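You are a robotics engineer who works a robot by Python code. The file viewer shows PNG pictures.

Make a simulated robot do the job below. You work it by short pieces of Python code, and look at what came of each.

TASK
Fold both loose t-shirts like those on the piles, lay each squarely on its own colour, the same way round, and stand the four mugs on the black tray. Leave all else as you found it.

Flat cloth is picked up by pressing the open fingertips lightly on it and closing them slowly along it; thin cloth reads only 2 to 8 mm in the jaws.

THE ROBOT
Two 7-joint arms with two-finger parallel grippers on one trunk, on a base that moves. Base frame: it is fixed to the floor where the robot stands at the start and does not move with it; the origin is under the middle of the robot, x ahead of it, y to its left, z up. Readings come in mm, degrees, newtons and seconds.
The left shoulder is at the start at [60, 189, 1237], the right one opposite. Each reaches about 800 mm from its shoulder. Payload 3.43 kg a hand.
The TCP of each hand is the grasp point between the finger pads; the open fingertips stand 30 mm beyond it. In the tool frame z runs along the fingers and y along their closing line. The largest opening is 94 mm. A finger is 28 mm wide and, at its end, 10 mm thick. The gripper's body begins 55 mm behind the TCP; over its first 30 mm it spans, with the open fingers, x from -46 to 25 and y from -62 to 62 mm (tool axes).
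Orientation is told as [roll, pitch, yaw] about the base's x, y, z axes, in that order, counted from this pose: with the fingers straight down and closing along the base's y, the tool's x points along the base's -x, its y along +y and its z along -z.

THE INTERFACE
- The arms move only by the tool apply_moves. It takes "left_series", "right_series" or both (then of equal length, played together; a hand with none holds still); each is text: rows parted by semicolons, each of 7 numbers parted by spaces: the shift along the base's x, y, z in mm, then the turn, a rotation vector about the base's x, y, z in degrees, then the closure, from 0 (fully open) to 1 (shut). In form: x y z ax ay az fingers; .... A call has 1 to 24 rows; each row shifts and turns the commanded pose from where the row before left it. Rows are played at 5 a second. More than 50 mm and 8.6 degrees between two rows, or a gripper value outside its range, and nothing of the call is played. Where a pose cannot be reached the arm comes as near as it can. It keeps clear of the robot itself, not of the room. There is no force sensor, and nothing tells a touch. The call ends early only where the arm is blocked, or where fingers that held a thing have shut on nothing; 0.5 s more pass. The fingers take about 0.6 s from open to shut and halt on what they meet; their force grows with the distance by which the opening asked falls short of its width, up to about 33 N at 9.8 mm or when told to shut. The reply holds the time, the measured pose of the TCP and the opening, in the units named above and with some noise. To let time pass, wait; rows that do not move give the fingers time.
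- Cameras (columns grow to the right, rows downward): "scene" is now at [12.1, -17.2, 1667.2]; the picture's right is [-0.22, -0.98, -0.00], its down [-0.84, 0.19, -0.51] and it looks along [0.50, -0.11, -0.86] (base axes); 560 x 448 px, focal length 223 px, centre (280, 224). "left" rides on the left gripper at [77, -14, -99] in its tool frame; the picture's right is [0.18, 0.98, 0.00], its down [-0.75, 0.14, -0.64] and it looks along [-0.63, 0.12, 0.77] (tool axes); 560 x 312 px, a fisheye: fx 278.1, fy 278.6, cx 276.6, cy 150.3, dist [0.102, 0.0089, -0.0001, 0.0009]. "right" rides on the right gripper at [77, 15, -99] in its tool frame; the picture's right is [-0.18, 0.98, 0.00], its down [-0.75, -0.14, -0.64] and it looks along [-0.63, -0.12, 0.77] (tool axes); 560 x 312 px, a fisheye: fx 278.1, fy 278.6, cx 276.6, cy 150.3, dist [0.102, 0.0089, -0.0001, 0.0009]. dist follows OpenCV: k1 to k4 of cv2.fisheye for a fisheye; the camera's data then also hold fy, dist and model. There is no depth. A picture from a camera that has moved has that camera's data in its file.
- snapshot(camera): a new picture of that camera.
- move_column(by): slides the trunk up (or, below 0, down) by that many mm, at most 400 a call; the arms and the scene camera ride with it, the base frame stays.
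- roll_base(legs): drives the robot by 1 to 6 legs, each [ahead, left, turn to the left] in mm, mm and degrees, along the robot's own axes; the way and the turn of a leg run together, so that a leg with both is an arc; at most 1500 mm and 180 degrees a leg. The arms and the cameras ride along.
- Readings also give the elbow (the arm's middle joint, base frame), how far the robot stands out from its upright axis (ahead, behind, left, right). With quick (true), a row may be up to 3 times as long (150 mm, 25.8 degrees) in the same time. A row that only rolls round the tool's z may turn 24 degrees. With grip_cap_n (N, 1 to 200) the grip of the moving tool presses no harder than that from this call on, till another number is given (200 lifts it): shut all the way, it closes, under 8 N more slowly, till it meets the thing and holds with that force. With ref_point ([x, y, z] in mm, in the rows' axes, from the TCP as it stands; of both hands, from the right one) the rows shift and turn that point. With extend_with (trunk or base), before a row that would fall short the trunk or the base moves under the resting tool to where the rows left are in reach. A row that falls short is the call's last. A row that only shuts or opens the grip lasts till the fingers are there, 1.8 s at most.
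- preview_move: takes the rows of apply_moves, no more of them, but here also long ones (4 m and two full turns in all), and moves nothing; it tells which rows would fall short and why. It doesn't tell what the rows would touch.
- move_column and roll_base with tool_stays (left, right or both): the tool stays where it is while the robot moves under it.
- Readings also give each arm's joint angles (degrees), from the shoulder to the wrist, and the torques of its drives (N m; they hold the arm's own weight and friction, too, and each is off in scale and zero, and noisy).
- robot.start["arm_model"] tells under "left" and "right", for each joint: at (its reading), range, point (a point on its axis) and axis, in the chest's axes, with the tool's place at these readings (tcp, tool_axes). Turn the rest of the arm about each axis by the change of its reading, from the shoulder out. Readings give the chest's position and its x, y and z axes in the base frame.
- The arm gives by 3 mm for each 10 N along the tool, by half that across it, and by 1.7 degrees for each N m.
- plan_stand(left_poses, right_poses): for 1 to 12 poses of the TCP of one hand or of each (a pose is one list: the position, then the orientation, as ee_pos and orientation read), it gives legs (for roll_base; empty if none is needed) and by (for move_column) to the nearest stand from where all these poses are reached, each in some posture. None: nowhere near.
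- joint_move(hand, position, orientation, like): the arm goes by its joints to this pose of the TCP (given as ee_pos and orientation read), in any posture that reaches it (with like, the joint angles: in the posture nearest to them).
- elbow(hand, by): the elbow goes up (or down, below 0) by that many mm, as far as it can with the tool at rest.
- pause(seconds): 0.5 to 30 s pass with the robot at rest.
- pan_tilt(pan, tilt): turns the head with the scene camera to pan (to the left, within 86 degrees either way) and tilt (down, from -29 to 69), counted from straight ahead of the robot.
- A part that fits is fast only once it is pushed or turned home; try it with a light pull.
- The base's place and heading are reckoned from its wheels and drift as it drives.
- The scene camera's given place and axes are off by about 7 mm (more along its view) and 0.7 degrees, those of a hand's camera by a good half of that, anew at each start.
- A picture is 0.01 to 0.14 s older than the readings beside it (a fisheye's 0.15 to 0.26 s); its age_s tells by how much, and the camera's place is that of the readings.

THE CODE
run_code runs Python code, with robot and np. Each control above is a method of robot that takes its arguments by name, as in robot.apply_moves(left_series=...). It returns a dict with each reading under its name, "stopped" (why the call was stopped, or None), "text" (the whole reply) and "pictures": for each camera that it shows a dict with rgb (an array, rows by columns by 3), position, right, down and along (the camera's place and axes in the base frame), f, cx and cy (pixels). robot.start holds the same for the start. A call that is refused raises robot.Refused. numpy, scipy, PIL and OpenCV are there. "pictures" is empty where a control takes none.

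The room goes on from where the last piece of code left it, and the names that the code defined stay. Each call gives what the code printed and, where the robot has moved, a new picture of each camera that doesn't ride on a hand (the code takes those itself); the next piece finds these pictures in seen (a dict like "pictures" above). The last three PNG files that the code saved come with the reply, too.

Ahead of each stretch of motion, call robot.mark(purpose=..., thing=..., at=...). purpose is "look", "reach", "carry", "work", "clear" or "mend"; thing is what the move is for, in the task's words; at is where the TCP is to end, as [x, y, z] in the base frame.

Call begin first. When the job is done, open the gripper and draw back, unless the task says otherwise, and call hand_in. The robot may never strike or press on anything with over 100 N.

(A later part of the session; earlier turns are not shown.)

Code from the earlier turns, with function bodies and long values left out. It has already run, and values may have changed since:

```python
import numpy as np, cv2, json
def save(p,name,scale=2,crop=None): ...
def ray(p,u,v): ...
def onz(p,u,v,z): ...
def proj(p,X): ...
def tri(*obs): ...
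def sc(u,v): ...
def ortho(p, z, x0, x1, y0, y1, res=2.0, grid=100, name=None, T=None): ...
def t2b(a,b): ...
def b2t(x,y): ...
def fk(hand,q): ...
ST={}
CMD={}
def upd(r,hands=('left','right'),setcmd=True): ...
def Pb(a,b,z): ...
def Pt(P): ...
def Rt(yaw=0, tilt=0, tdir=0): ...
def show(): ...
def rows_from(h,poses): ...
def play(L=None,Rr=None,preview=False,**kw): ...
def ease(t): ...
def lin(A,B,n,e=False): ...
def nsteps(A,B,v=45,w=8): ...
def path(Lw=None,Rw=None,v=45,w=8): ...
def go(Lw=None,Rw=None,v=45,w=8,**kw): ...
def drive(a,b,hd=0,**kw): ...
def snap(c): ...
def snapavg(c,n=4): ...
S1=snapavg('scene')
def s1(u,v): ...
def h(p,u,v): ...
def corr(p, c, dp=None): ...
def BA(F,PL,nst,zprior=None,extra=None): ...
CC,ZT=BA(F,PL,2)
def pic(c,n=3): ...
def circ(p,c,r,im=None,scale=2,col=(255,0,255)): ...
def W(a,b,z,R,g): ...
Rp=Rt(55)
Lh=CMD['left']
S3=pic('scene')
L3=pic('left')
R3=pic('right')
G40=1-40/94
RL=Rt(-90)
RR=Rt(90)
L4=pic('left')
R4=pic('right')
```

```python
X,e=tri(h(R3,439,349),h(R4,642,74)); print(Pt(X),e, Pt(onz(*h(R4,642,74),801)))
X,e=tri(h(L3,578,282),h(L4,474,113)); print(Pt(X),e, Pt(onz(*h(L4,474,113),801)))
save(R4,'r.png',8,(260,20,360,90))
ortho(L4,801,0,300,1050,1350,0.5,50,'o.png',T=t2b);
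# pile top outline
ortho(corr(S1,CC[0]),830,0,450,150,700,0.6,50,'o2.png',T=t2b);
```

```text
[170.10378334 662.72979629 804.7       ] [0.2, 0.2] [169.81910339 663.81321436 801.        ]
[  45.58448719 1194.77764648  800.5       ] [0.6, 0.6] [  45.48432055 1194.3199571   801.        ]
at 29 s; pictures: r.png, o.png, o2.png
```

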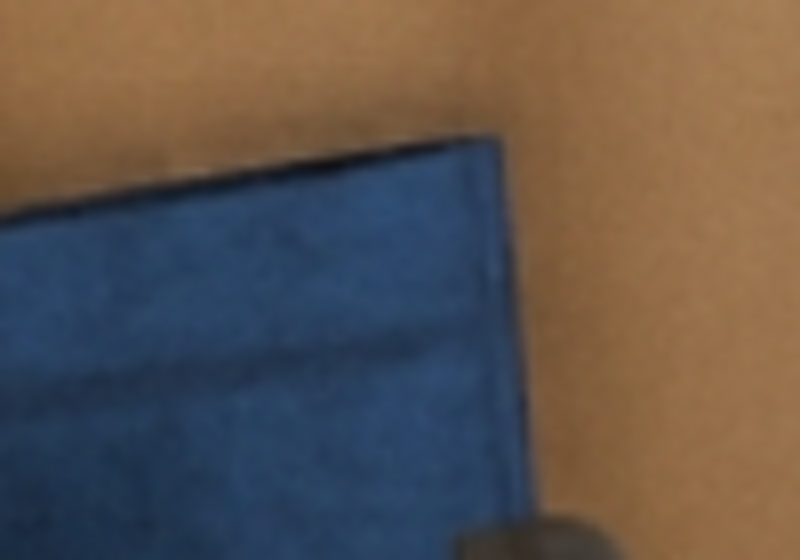

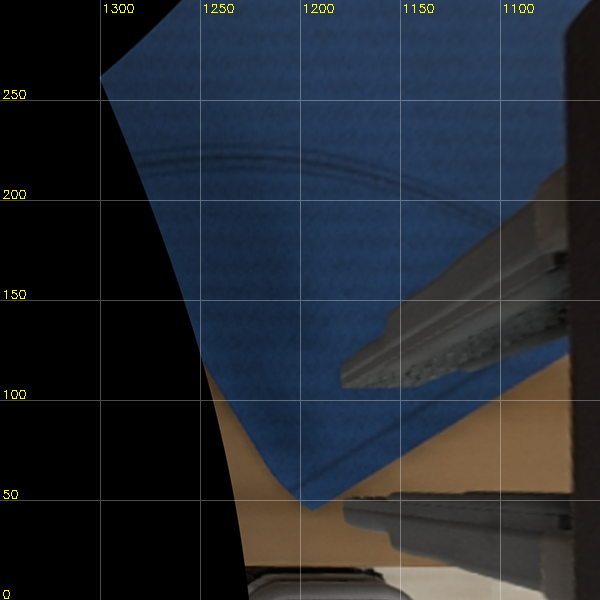

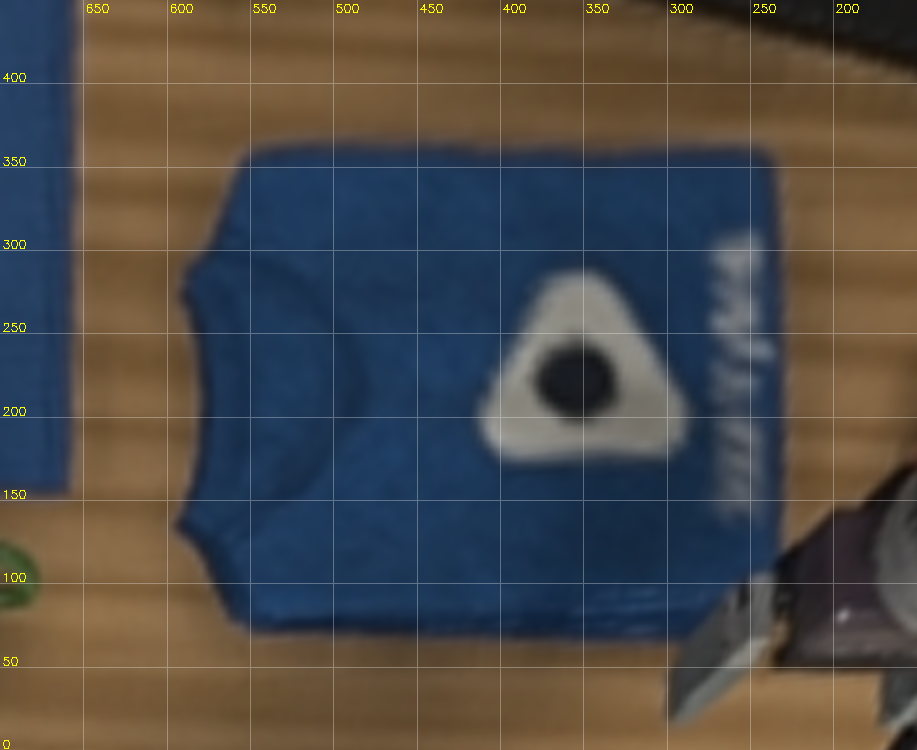

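```python
def lag():
    for hh in('left','right'): print(hh,'lag',(Pt(ST[hh+'_ee_pos'])-Pt(CMD[hh][0])).round(1),'tq',ST[hh+'_joint torques'])
go(Lw=[W(78,1188,838,RL,G40),W(78,1188,829,RL,G40)],Rw=[W(202,683,840,RR,G40),W(202,683,831,RR,G40)],v=[21,4.6]); show(); lag()
L5=pic('left'); R5=pic('right'); save(R5,'r.png'); save(L5,'l.png')
```

```text
left tab [  76.9 1188.4  832.9] [  0.3   0.  -89.7] open 40.0 q [11.1, 60.5, 26.7, 77.1, 0.1, 15.4, -101.0]
right tab [202.4 683.6 836.6] [-0.5 -0.  89.9] open 39.8 q [5.4, 81.2, 14.0, 41.0, 0.1, 43.3, -95.2]
base tab [-383.8  921.5] 0.1 chest z 1237.7 t 29.9 stopped None out [630.0, 260.0, 370.0, 340.0]
left lag [-1.1  0.4  3.9] tq [0.97, -15.6, -6.28, 0.1, 0.3, 0.14, 0.1]
right lag [0.4 0.6 5.6] tq [0.34, -13.3, -6.17, -2.58, -0.2, 0.03, 0.06]
at 30 s; pictures: scene, r.png, l.png
```

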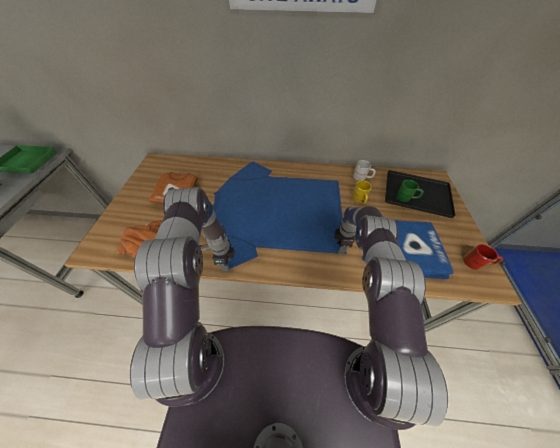

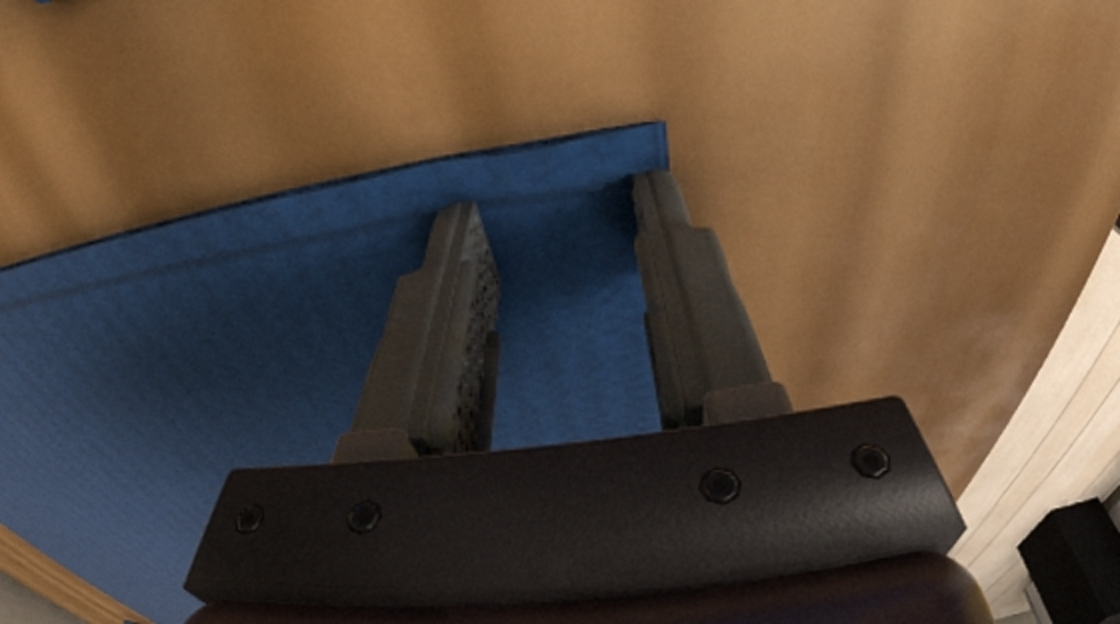

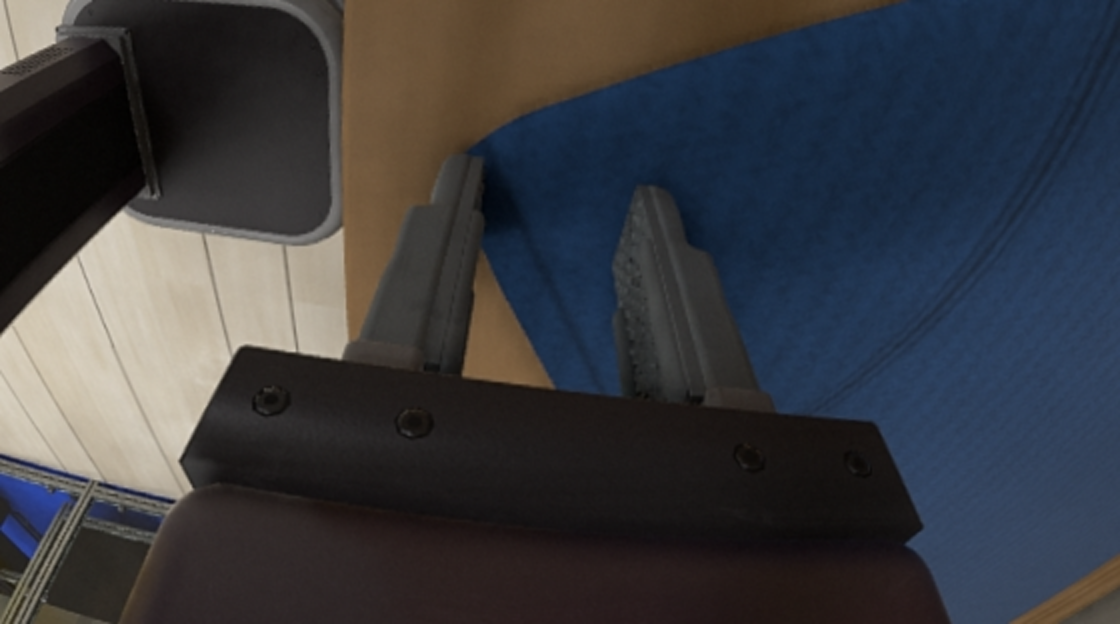

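```python
def gg(o): return float(np.clip(1-o/94,0,1))
def setz(c,z): p=c[0].copy(); p[2]=z; return p
def pinch(zl=None,zr=None,step=5):
    seq={}
    o0=max(94*(1-CMD[hh][2]) for hh,z in(('left',zl),('right',zr)) if z is not None)
    n=int(np.ceil(o0/step))
    for hh,z in(('left',zl),('right',zr)):
        if z is None: seq[hh]=None; continue
        c=CMD[hh]; o=94*(1-c[2])
        seq[hh]=[(setz(c,z),c[1],gg(o*(1-i/n))) for i in range(1,n+1)]+[(setz(c,z),c[1],1)]
    return play(seq['left'],seq['right'])
robot.mark(purpose='work',thing='loose blue t-shirt',at=list(Pb(78,1188,850)))
pinch(831,834.5); show(); lag()
L5=pic('left'); R5=pic('right'); save(R5,'r.png'); save(L5,'l.png')
```

```text
left tab [  77.6 1188.7  833. ] [  0.1  -0.3 -90.1] open 6.2 q [11.3, 60.3, 26.6, 77.1, 1.3, 15.9, -102.7]
right tab [202.7 683.3 836.9] [-0.4 -0.1 89.9] open 5.9 q [5.5, 80.6, 14.3, 41.5, 0.2, 43.1, -95.5]
base tab [-383.8  921.5] 0.1 chest z 1237.1 t 47.4 stopped None out [630.0, 260.0, 370.0, 340.0]
left lag [-0.4  0.7  2. ] tq [0.75, -17.79, -6.62, 0.25, 0.25, 0.2, 0.12]
right lag [0.7 0.3 2.4] tq [0.29, -16.85, -7.43, -3.15, -0.1, 0.11, 0.07]
at 47 s; pictures: scene, r.png, l.png
```

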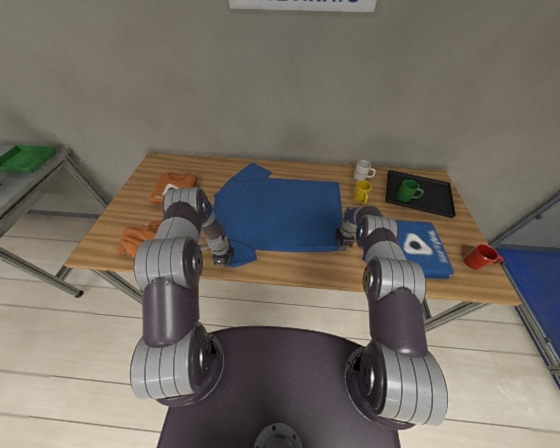

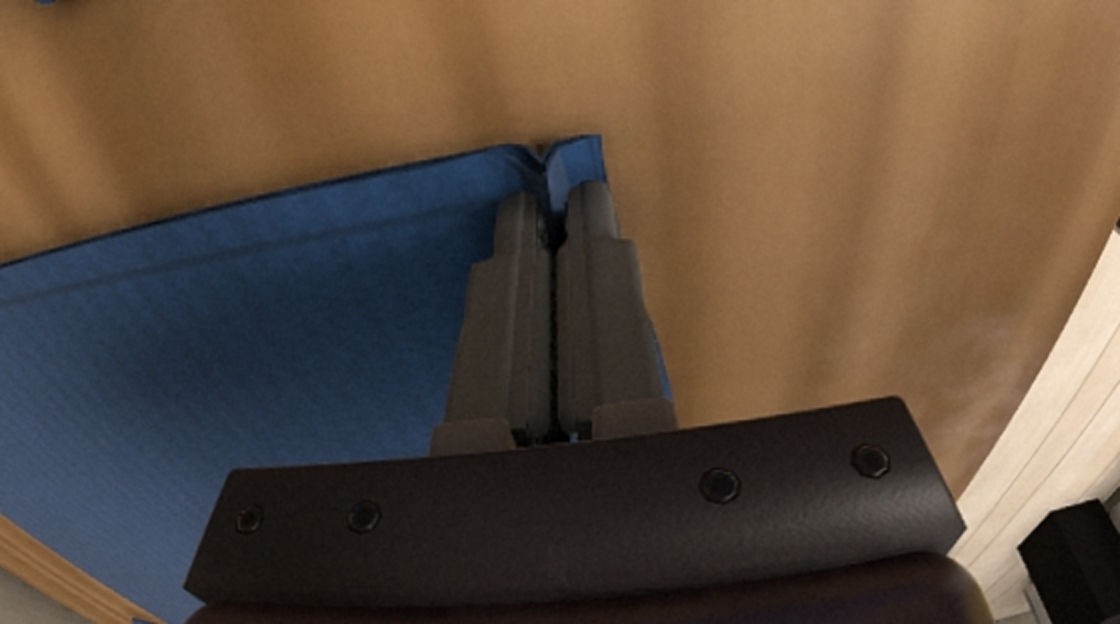

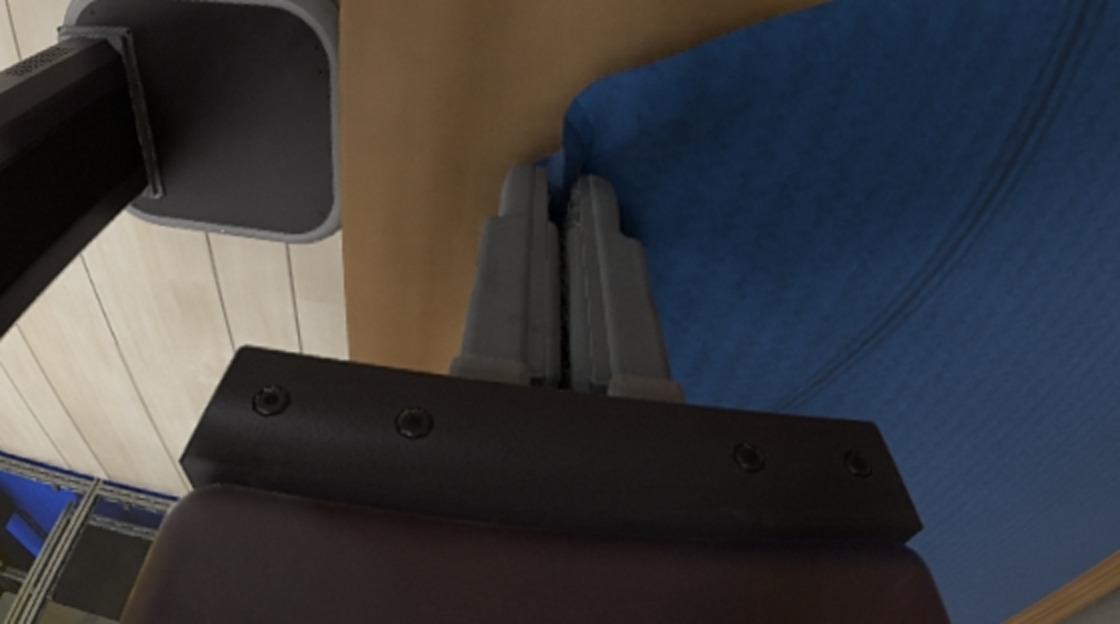

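```python
robot.mark(purpose='work',thing='loose blue t-shirt',at=list(Pb(-92,1188,850)))
Lw=[W(68,1188,845,RL,1),W(-92,1188,848,RL,1)];Rw=[W(192,683,848,RR,1),W(32,683,850,RR,1)]
go(Lw,Rw,v=[10,22],preview=True)
go(Lw,Rw,v=[10,22]); show()
S4=pic('scene'); ortho(S4,803,-200,800,300,1700,1.25,100,'o.png',T=t2b);
L5=pic('left'); R5=pic('right'); save(R5,'r.png'); save(L5,'l.png')
```

```text
every row is in reach
left tab [ -93.2 1188.2  848.2] [  0.1   0.1 -89.9] open 4.5 q [18.8, 42.4, 45.5, 105.0, 0.2, -13.1, -109.0]
right tab [ 32.3 683.8 850.7] [-0.4 -0.3 90. ] open 5.8 q [8.1, 46.2, 42.1, 81.9, 2.0, 9.4, -99.9]
base tab [-383.8  921.5] 0.1 chest z 1237.1 t 49.9 stopped None out [460.0, 260.0, 370.0, 340.0]
at 51 s; pictures: scene, o.png, r.png, l.png
```

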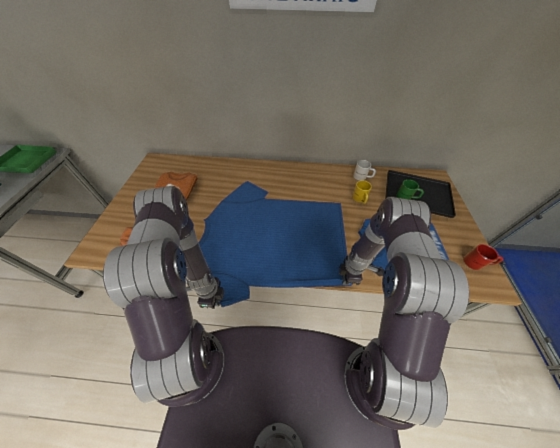

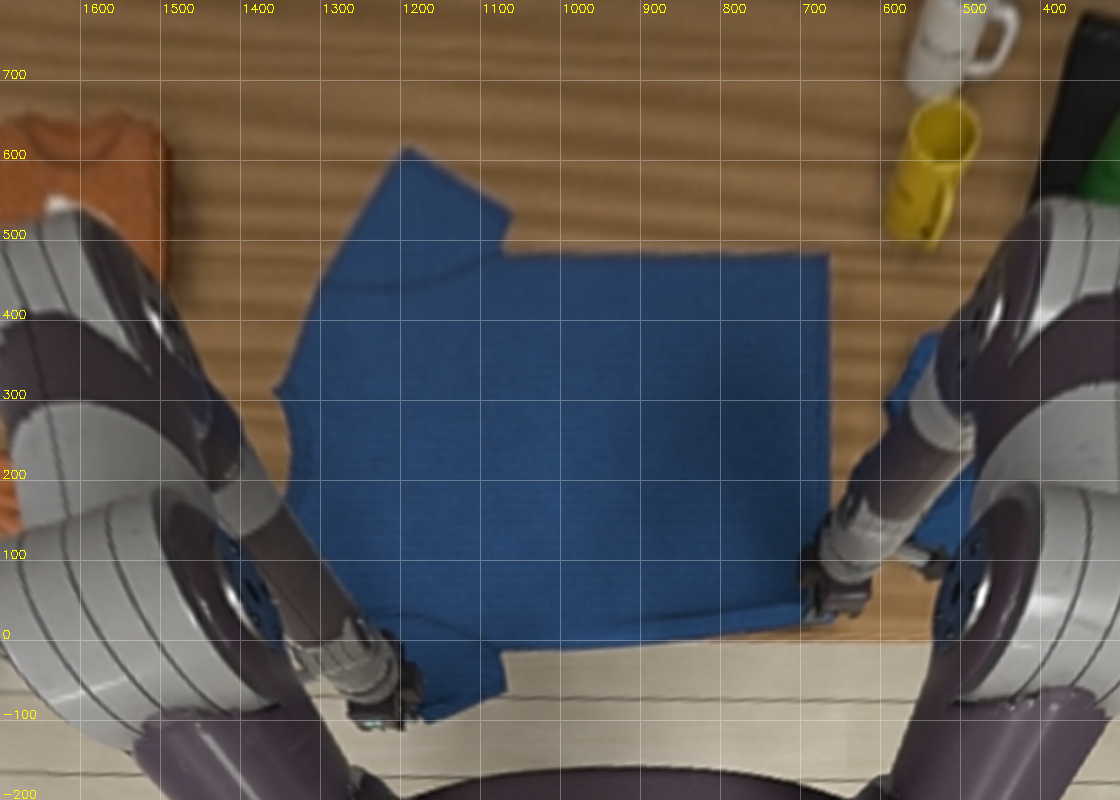

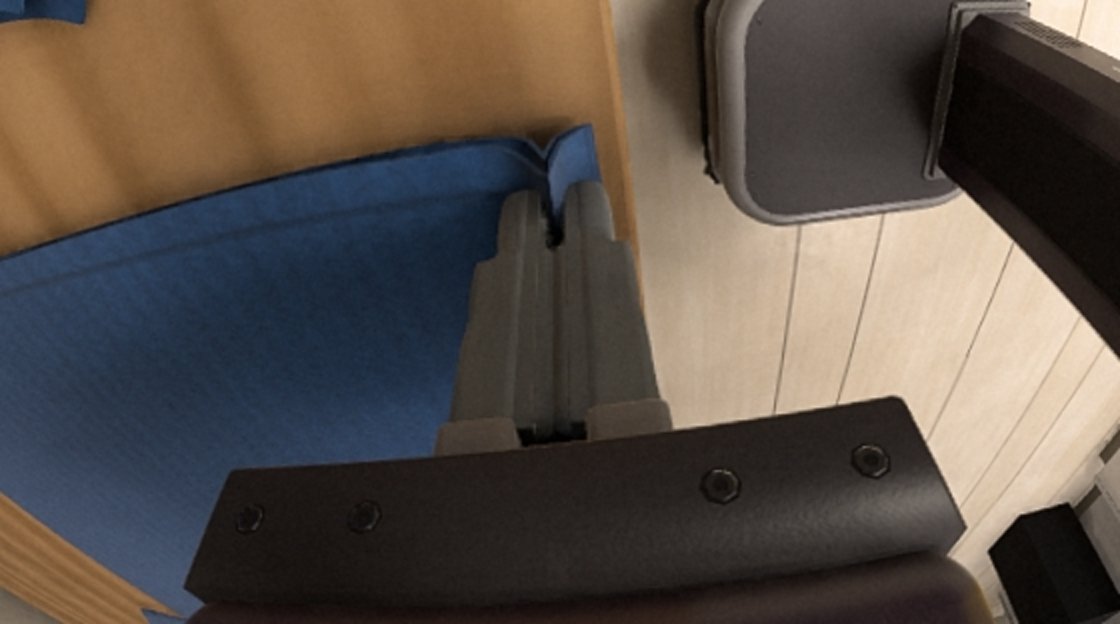

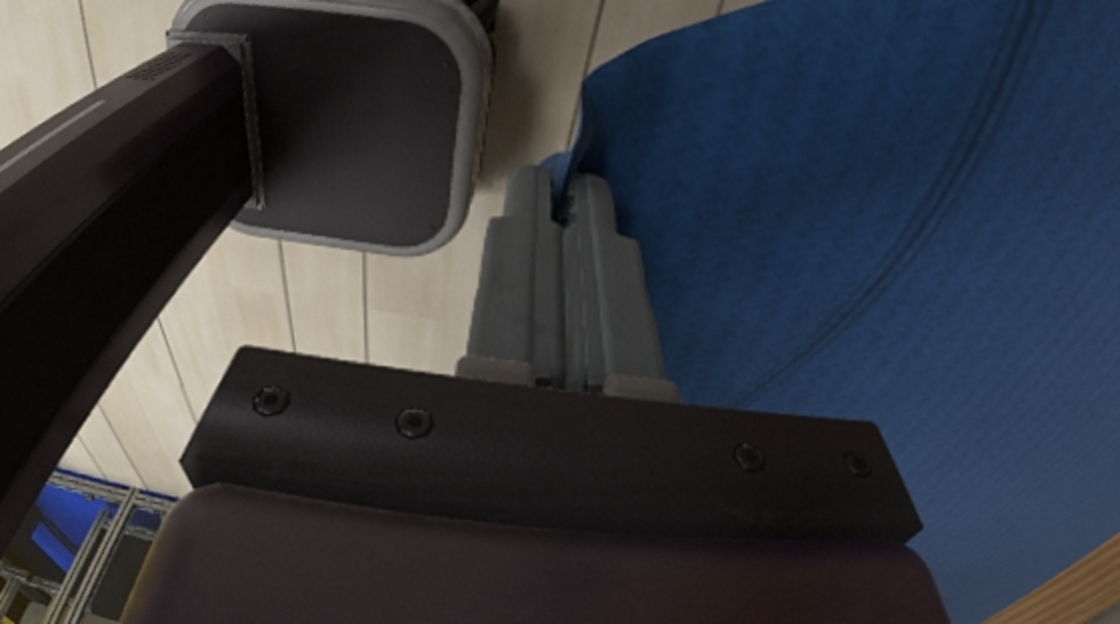

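```python
def arcL(t):
    th=np.radians(t); lean=0 if t<90 else 15*(t-90)/90
    return W(91-184*np.cos(th),1188,848+160*np.sin(th)+4*t/180,Rt(-90,lean,180),1)
def arcR(t):
    th=np.radians(t); lean=0 if t<90 else 20*(t-90)/90
    return W(92-60*np.cos(th)+0.5*lean,683,850+48*np.sin(th)+4*t/180,Rt(90,lean,180),1)
robot.mark(purpose='work',thing='loose blue t-shirt',at=list(Pb(282,1188,852)))
ts=np.arange(10,101,10)
play([arcL(t) for t in ts],[arcR(t) for t in ts])
cl,cr=list(CMD['left']),list(CMD['right'])
r=drive(-185,922,tool_stays='both'); show(); print(r['stopped'])
S4=pic('scene'); ortho(S4,803,-200,800,300,1700,1.25,100,'o.png',T=t2b);
L5=pic('left'); R5=pic('right'); save(R5,'r.png'); save(L5,'l.png')
ts=np.arange(110,181,10)
play([arcL(t) for t in ts],[arcR(t) for t in ts],preview=True);
```

```text
left tab [ 126.5 1186.  1006.7] [ -1.7  -0.3 -90.1] open 4.3 q [17.4, 12.7, 35.8, 120.4, -0.9, 12.8, -106.5]
right tab [106.4 681.6 899.6] [ 2.2  0.  89.7] open 4.2 q [11.9, 16.3, 66.3, 97.8, -13.8, 1.8, -87.9]
base tab [-179.9  919.6] 0.0 chest z 1236.8 t 59.0 stopped None out [360.0, 260.0, 370.0, 340.0]
None
every row is in reach
at 59 s; pictures: scene, o.png, r.png, l.png
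```

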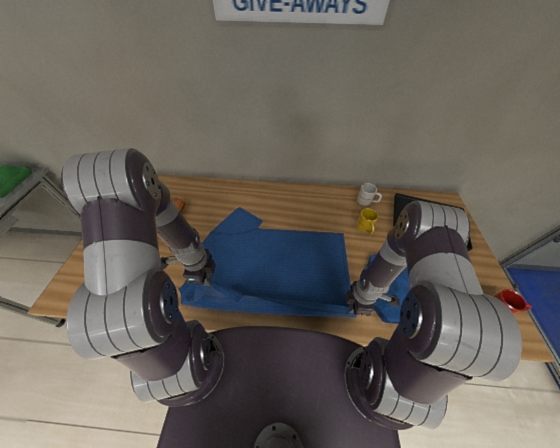

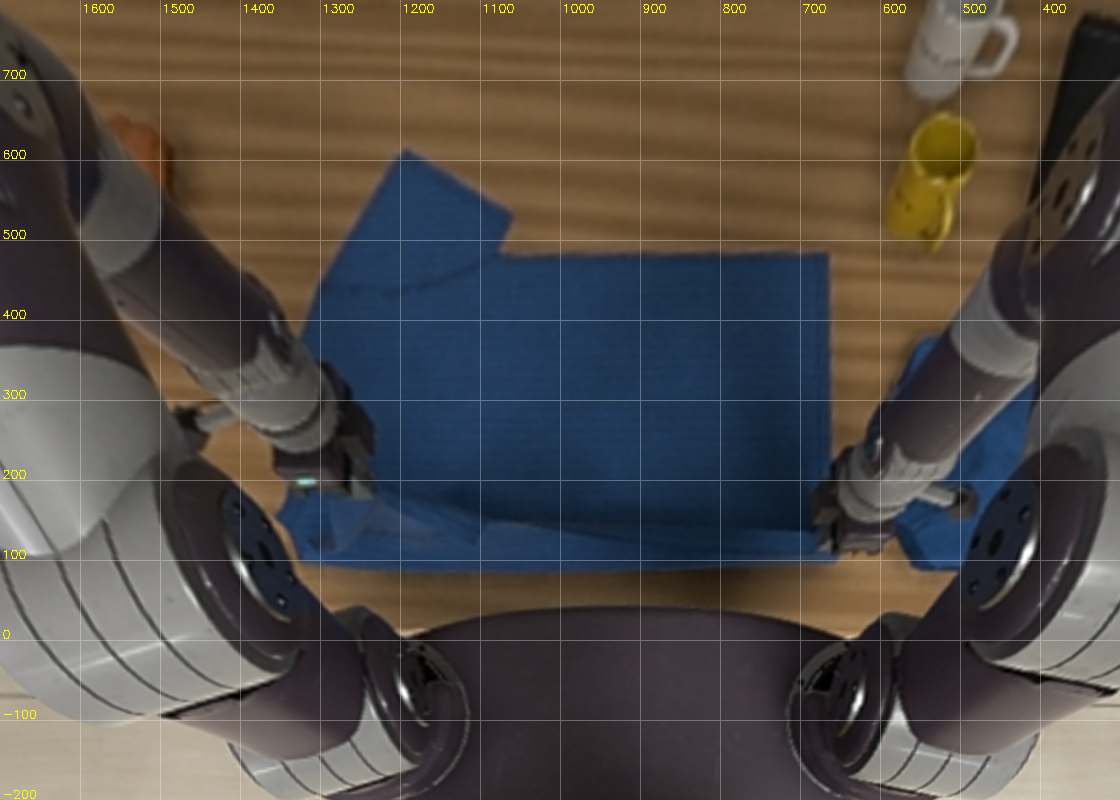

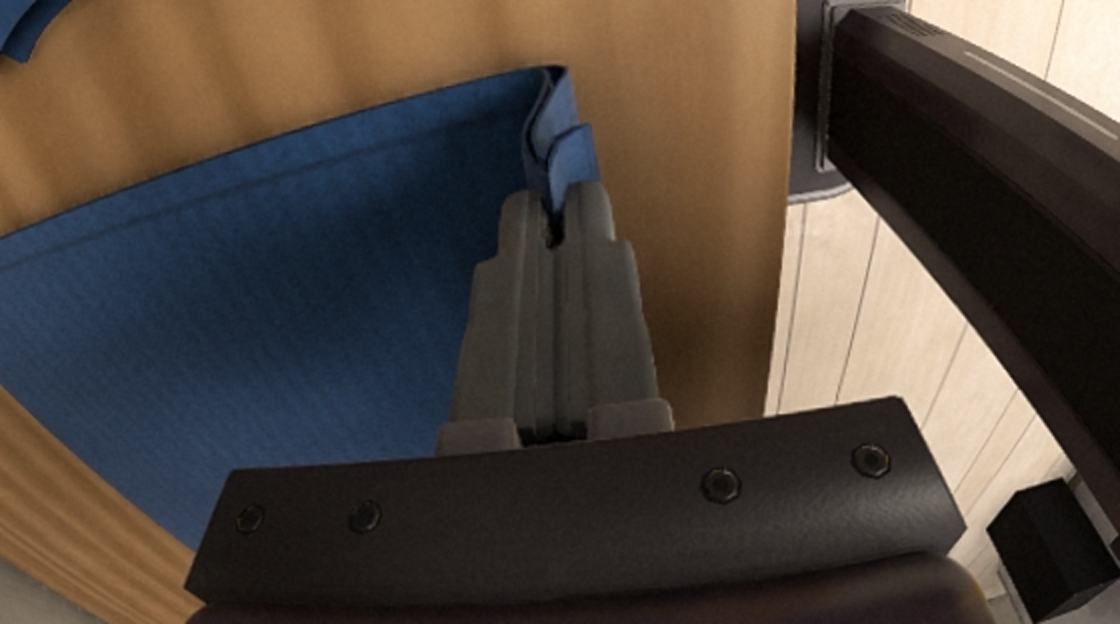

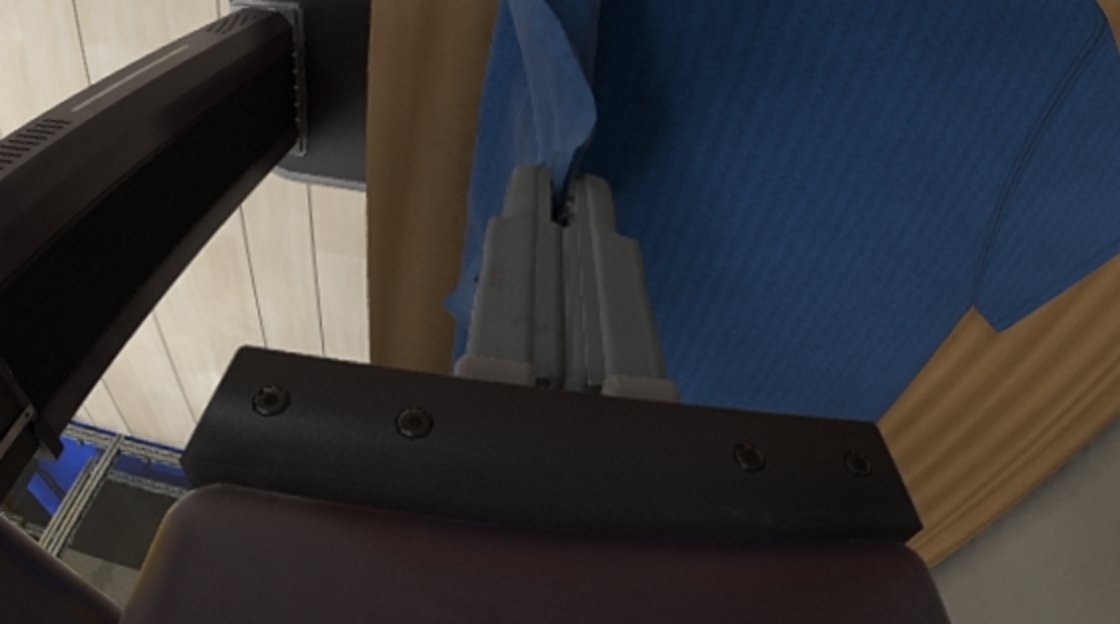

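```python
play([arcL(t) for t in ts],[arcR(t) for t in ts]); show()
S4=pic('scene'); ortho(S4,805,-50,650,500,1500,0.8,100,'o.png',T=t2b);
L5=pic('left'); R5=pic('right'); save(R5,'r.png'); save(L5,'l.png')
```

```text
left tab [ 274.3 1187.8  852.2] [-14.9   0.2 -89.8] open 4.3 q [10.1, 64.6, 21.9, 67.8, -4.2, 40.3, -96.3]
right tab [161.2 683.3 854.3] [19.8  0.2 90. ] open 4.0 q [7.5, 45.8, 45.9, 78.0, -5.5, 29.8, -92.4]
base tab [-180.   919.5] 0.0 chest z 1236.8 t 61.4 stopped None out [550.0, 260.0, 370.0, 340.0]
at 62 s; pictures: scene, o.png, r.png, l.png
```

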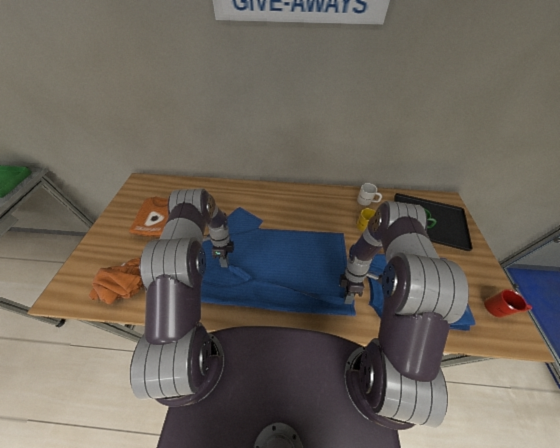

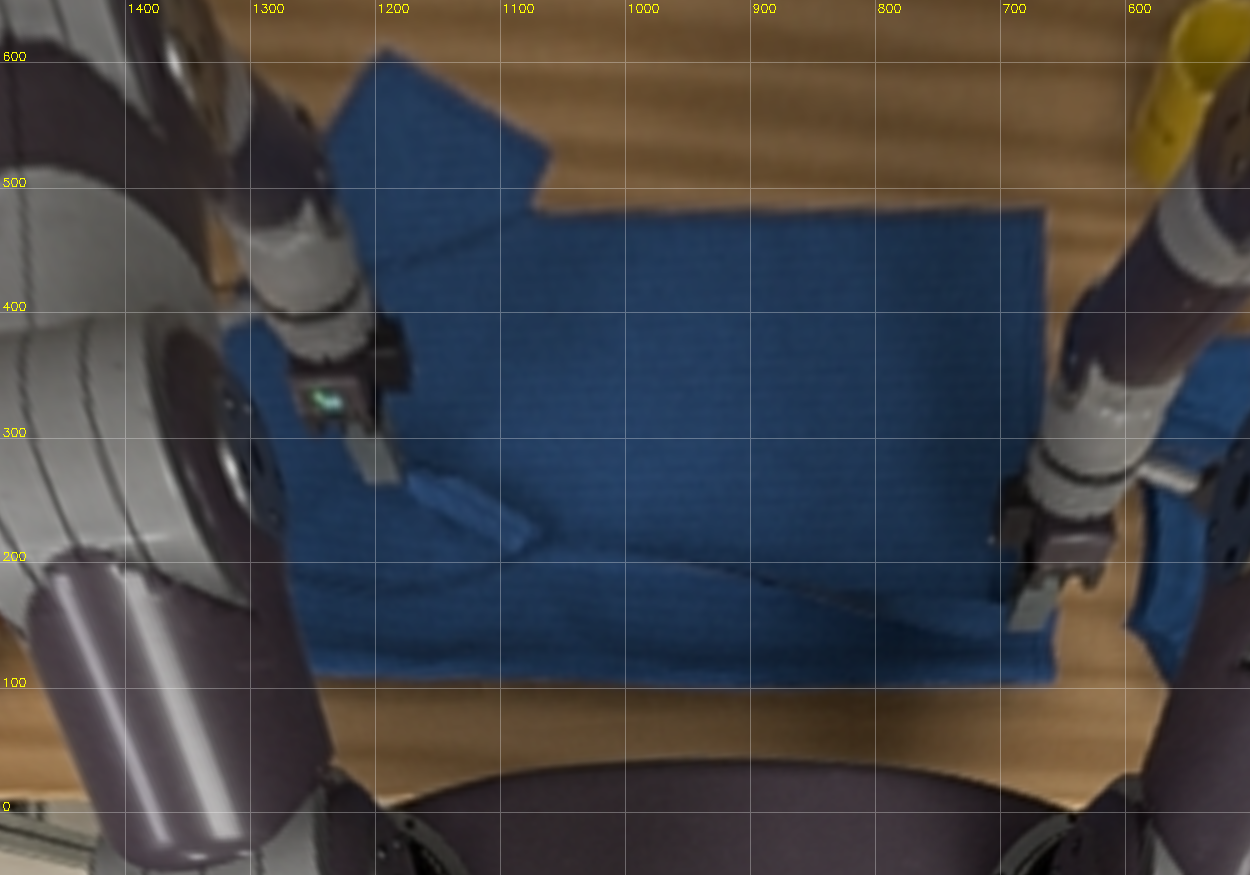

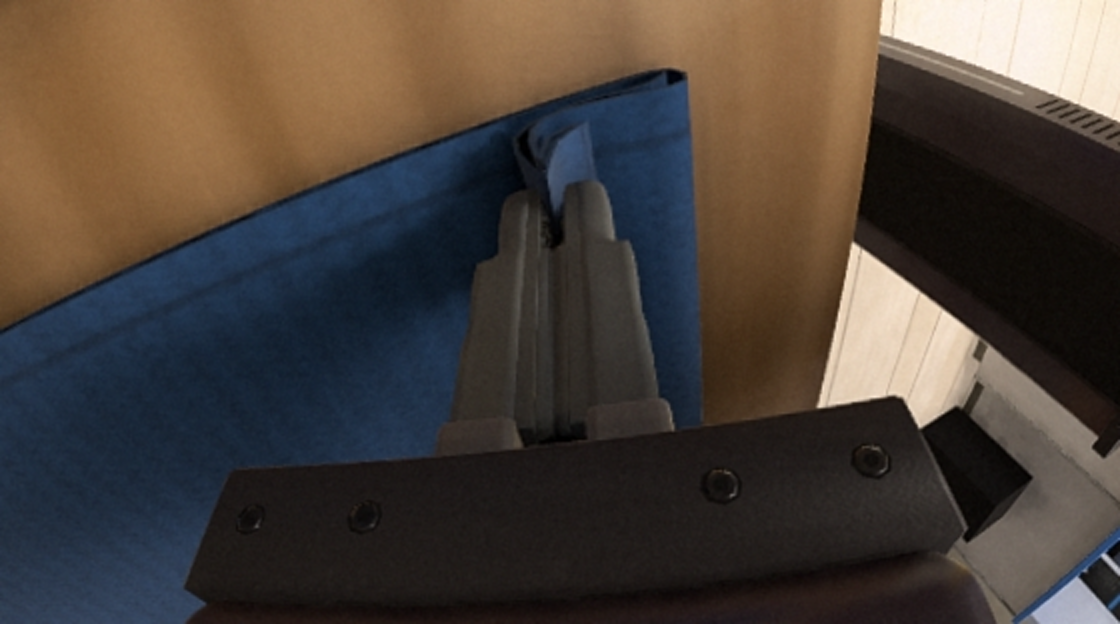

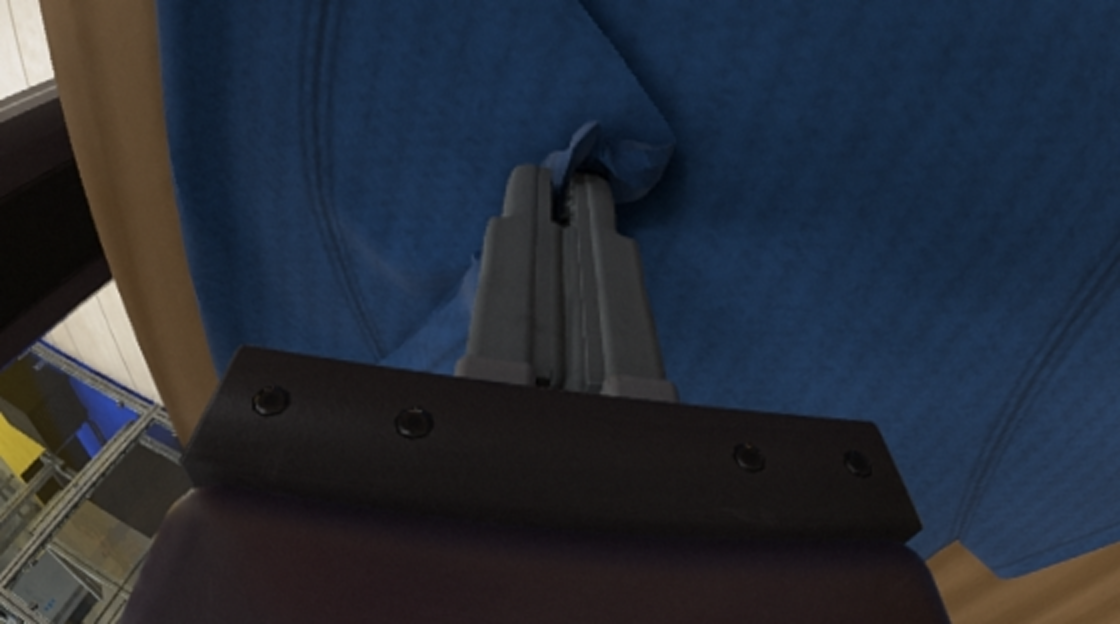

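```python
def rel(hh,da=0,db=0,dz=0,R=None,g=None):
    p=Pt(CMD[hh][0]); return W(p[0]+da,p[1]+db,p[2]+dz,CMD[hh][1] if R is None else R,CMD[hh][2] if g is None else g)
robot.mark(purpose='clear',thing='loose blue t-shirt',at=list(Pb(350,1188,900)))
go([rel('left',6,0,-1,g=G40),rel('left',20,0,-2,g=G40),rel('left',62,0,-4,g=G40),rel('left',80,0,50,Rt(-90),G40)],
   [rel('right',6,0,-1,g=G40),rel('right',20,0,-2,g=G40),rel('right',62,0,-4,g=G40),rel('right',80,0,50,Rt(90),G40)],v=[4,8,15,30]); show()
S4=pic('scene'); ortho(S4,805,-50,650,500,1500,0.8,100,'o.png',T=t2b);
L5=pic('left'); R5=pic('right'); save(R5,'r.png'); save(L5,'l.png')
```

```text
left tab [ 353.9 1187.7  902.7] [ -0.2  -0.1 -89.9] open 40.3 q [9.7, 59.2, 20.2, 66.5, 0.2, 34.2, -99.5]
right tab [240.8 683.8 903.7] [-0.1  0.1 90.1] open 40.0 q [7.3, 34.2, 46.8, 82.3, -0.4, 16.5, -97.2]
base tab [-180.   919.5] 0.0 chest z 1236.9 t 65.3 stopped None out [580.0, 260.0, 370.0, 340.0]
at 65 s; pictures: scene, o.png, r.png, l.png
```

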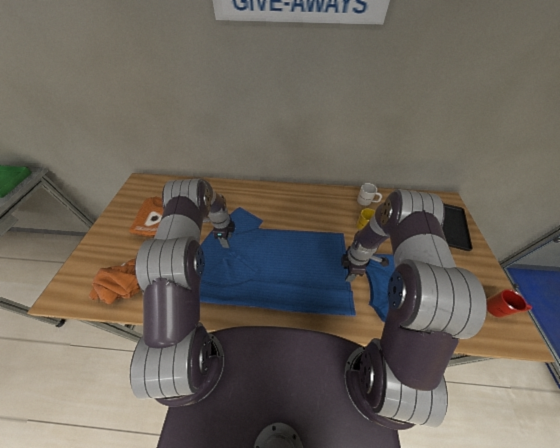

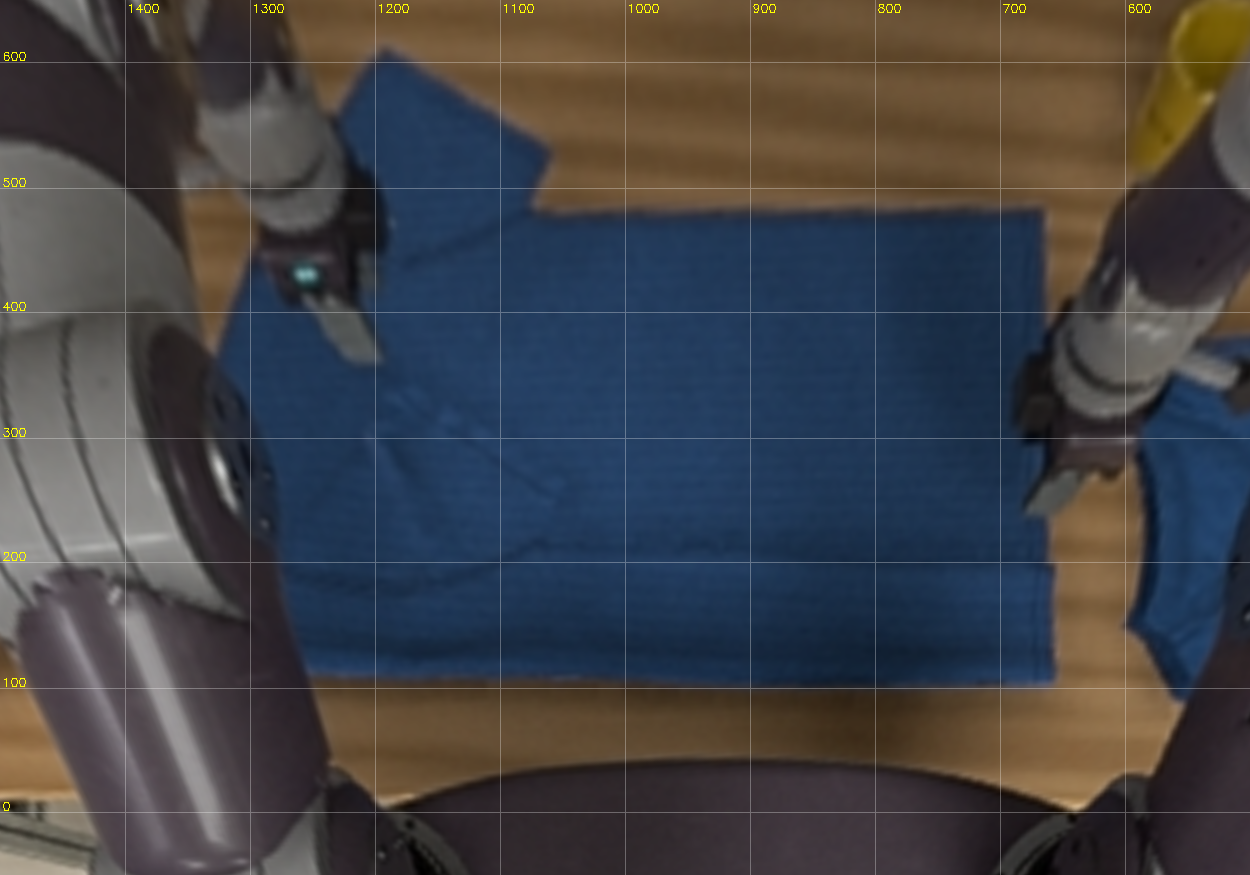

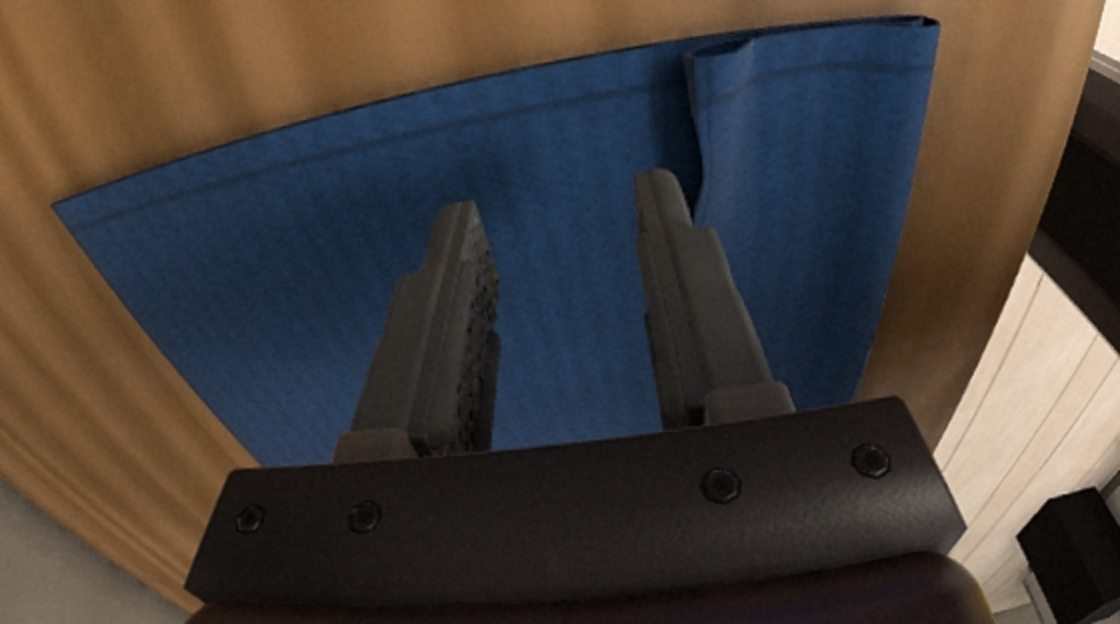

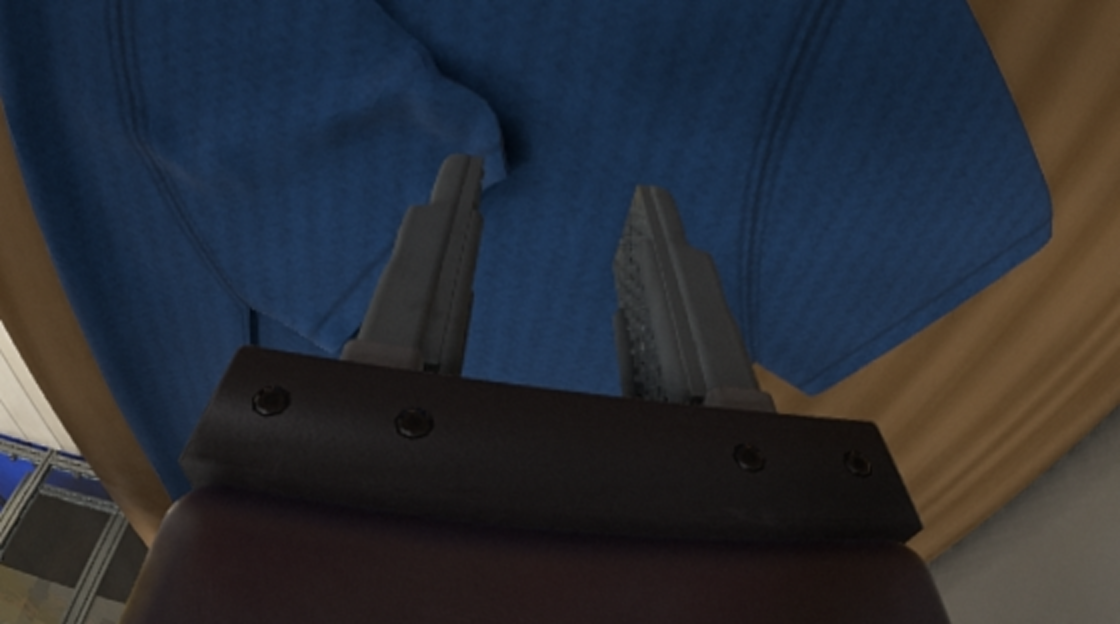

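```python
robot.mark(purpose='reach',thing='loose blue t-shirt',at=list(Pb(580,1187,831)))
drive(-20,922); show()
go([W(579,1187,872,RL,G40)],[W(450,684,872,RR,G40)],preview=True)
go([W(579,1187,872,RL,G40)],[W(450,684,872,RR,G40)]); show()
L6=pic('left'); R6=pic('right'); save(R6,'r.png'); save(L6,'l.png')
S4=pic('scene'); ortho(S4,805,50,750,500,1500,0.8,100,'o.png',T=t2b);
```

```text
left tab [ 515.1 1189.5  903. ] [  0.1  -0.1 -89.9] open 40.3 q [9.7, 58.8, 20.4, 66.9, 0.2, 33.6, -99.6]
right tab [401.5 685.5 904.1] [-0.1  0.1 90. ] open 40.0 q [7.3, 34.1, 46.8, 82.4, -0.4, 16.5, -97.2]
base tab [-17.3 925.8] 0.1 chest z 1237.0 t 67.4 stopped None out [580.0, 260.0, 370.0, 340.0]
every row is in reach
left tab [ 579.  1186.9  871.1] [ -0.2  -0.1 -89.9] open 40.3 q [8.3, 80.3, 8.3, 43.2, 0.1, 48.2, -98.0]
right tab [449.6 683.8 872.2] [ 0.1  0.2 90. ] open 40.0 q [6.7, 46.9, 41.3, 69.7, -0.4, 22.1, -96.6]
base tab [-17.3 925.8] 0.1 chest z 1236.8 t 68.2 stopped None out [640.0, 260.0, 370.0, 340.0]
at 68 s; pictures: scene, r.png, l.png, o.png
```

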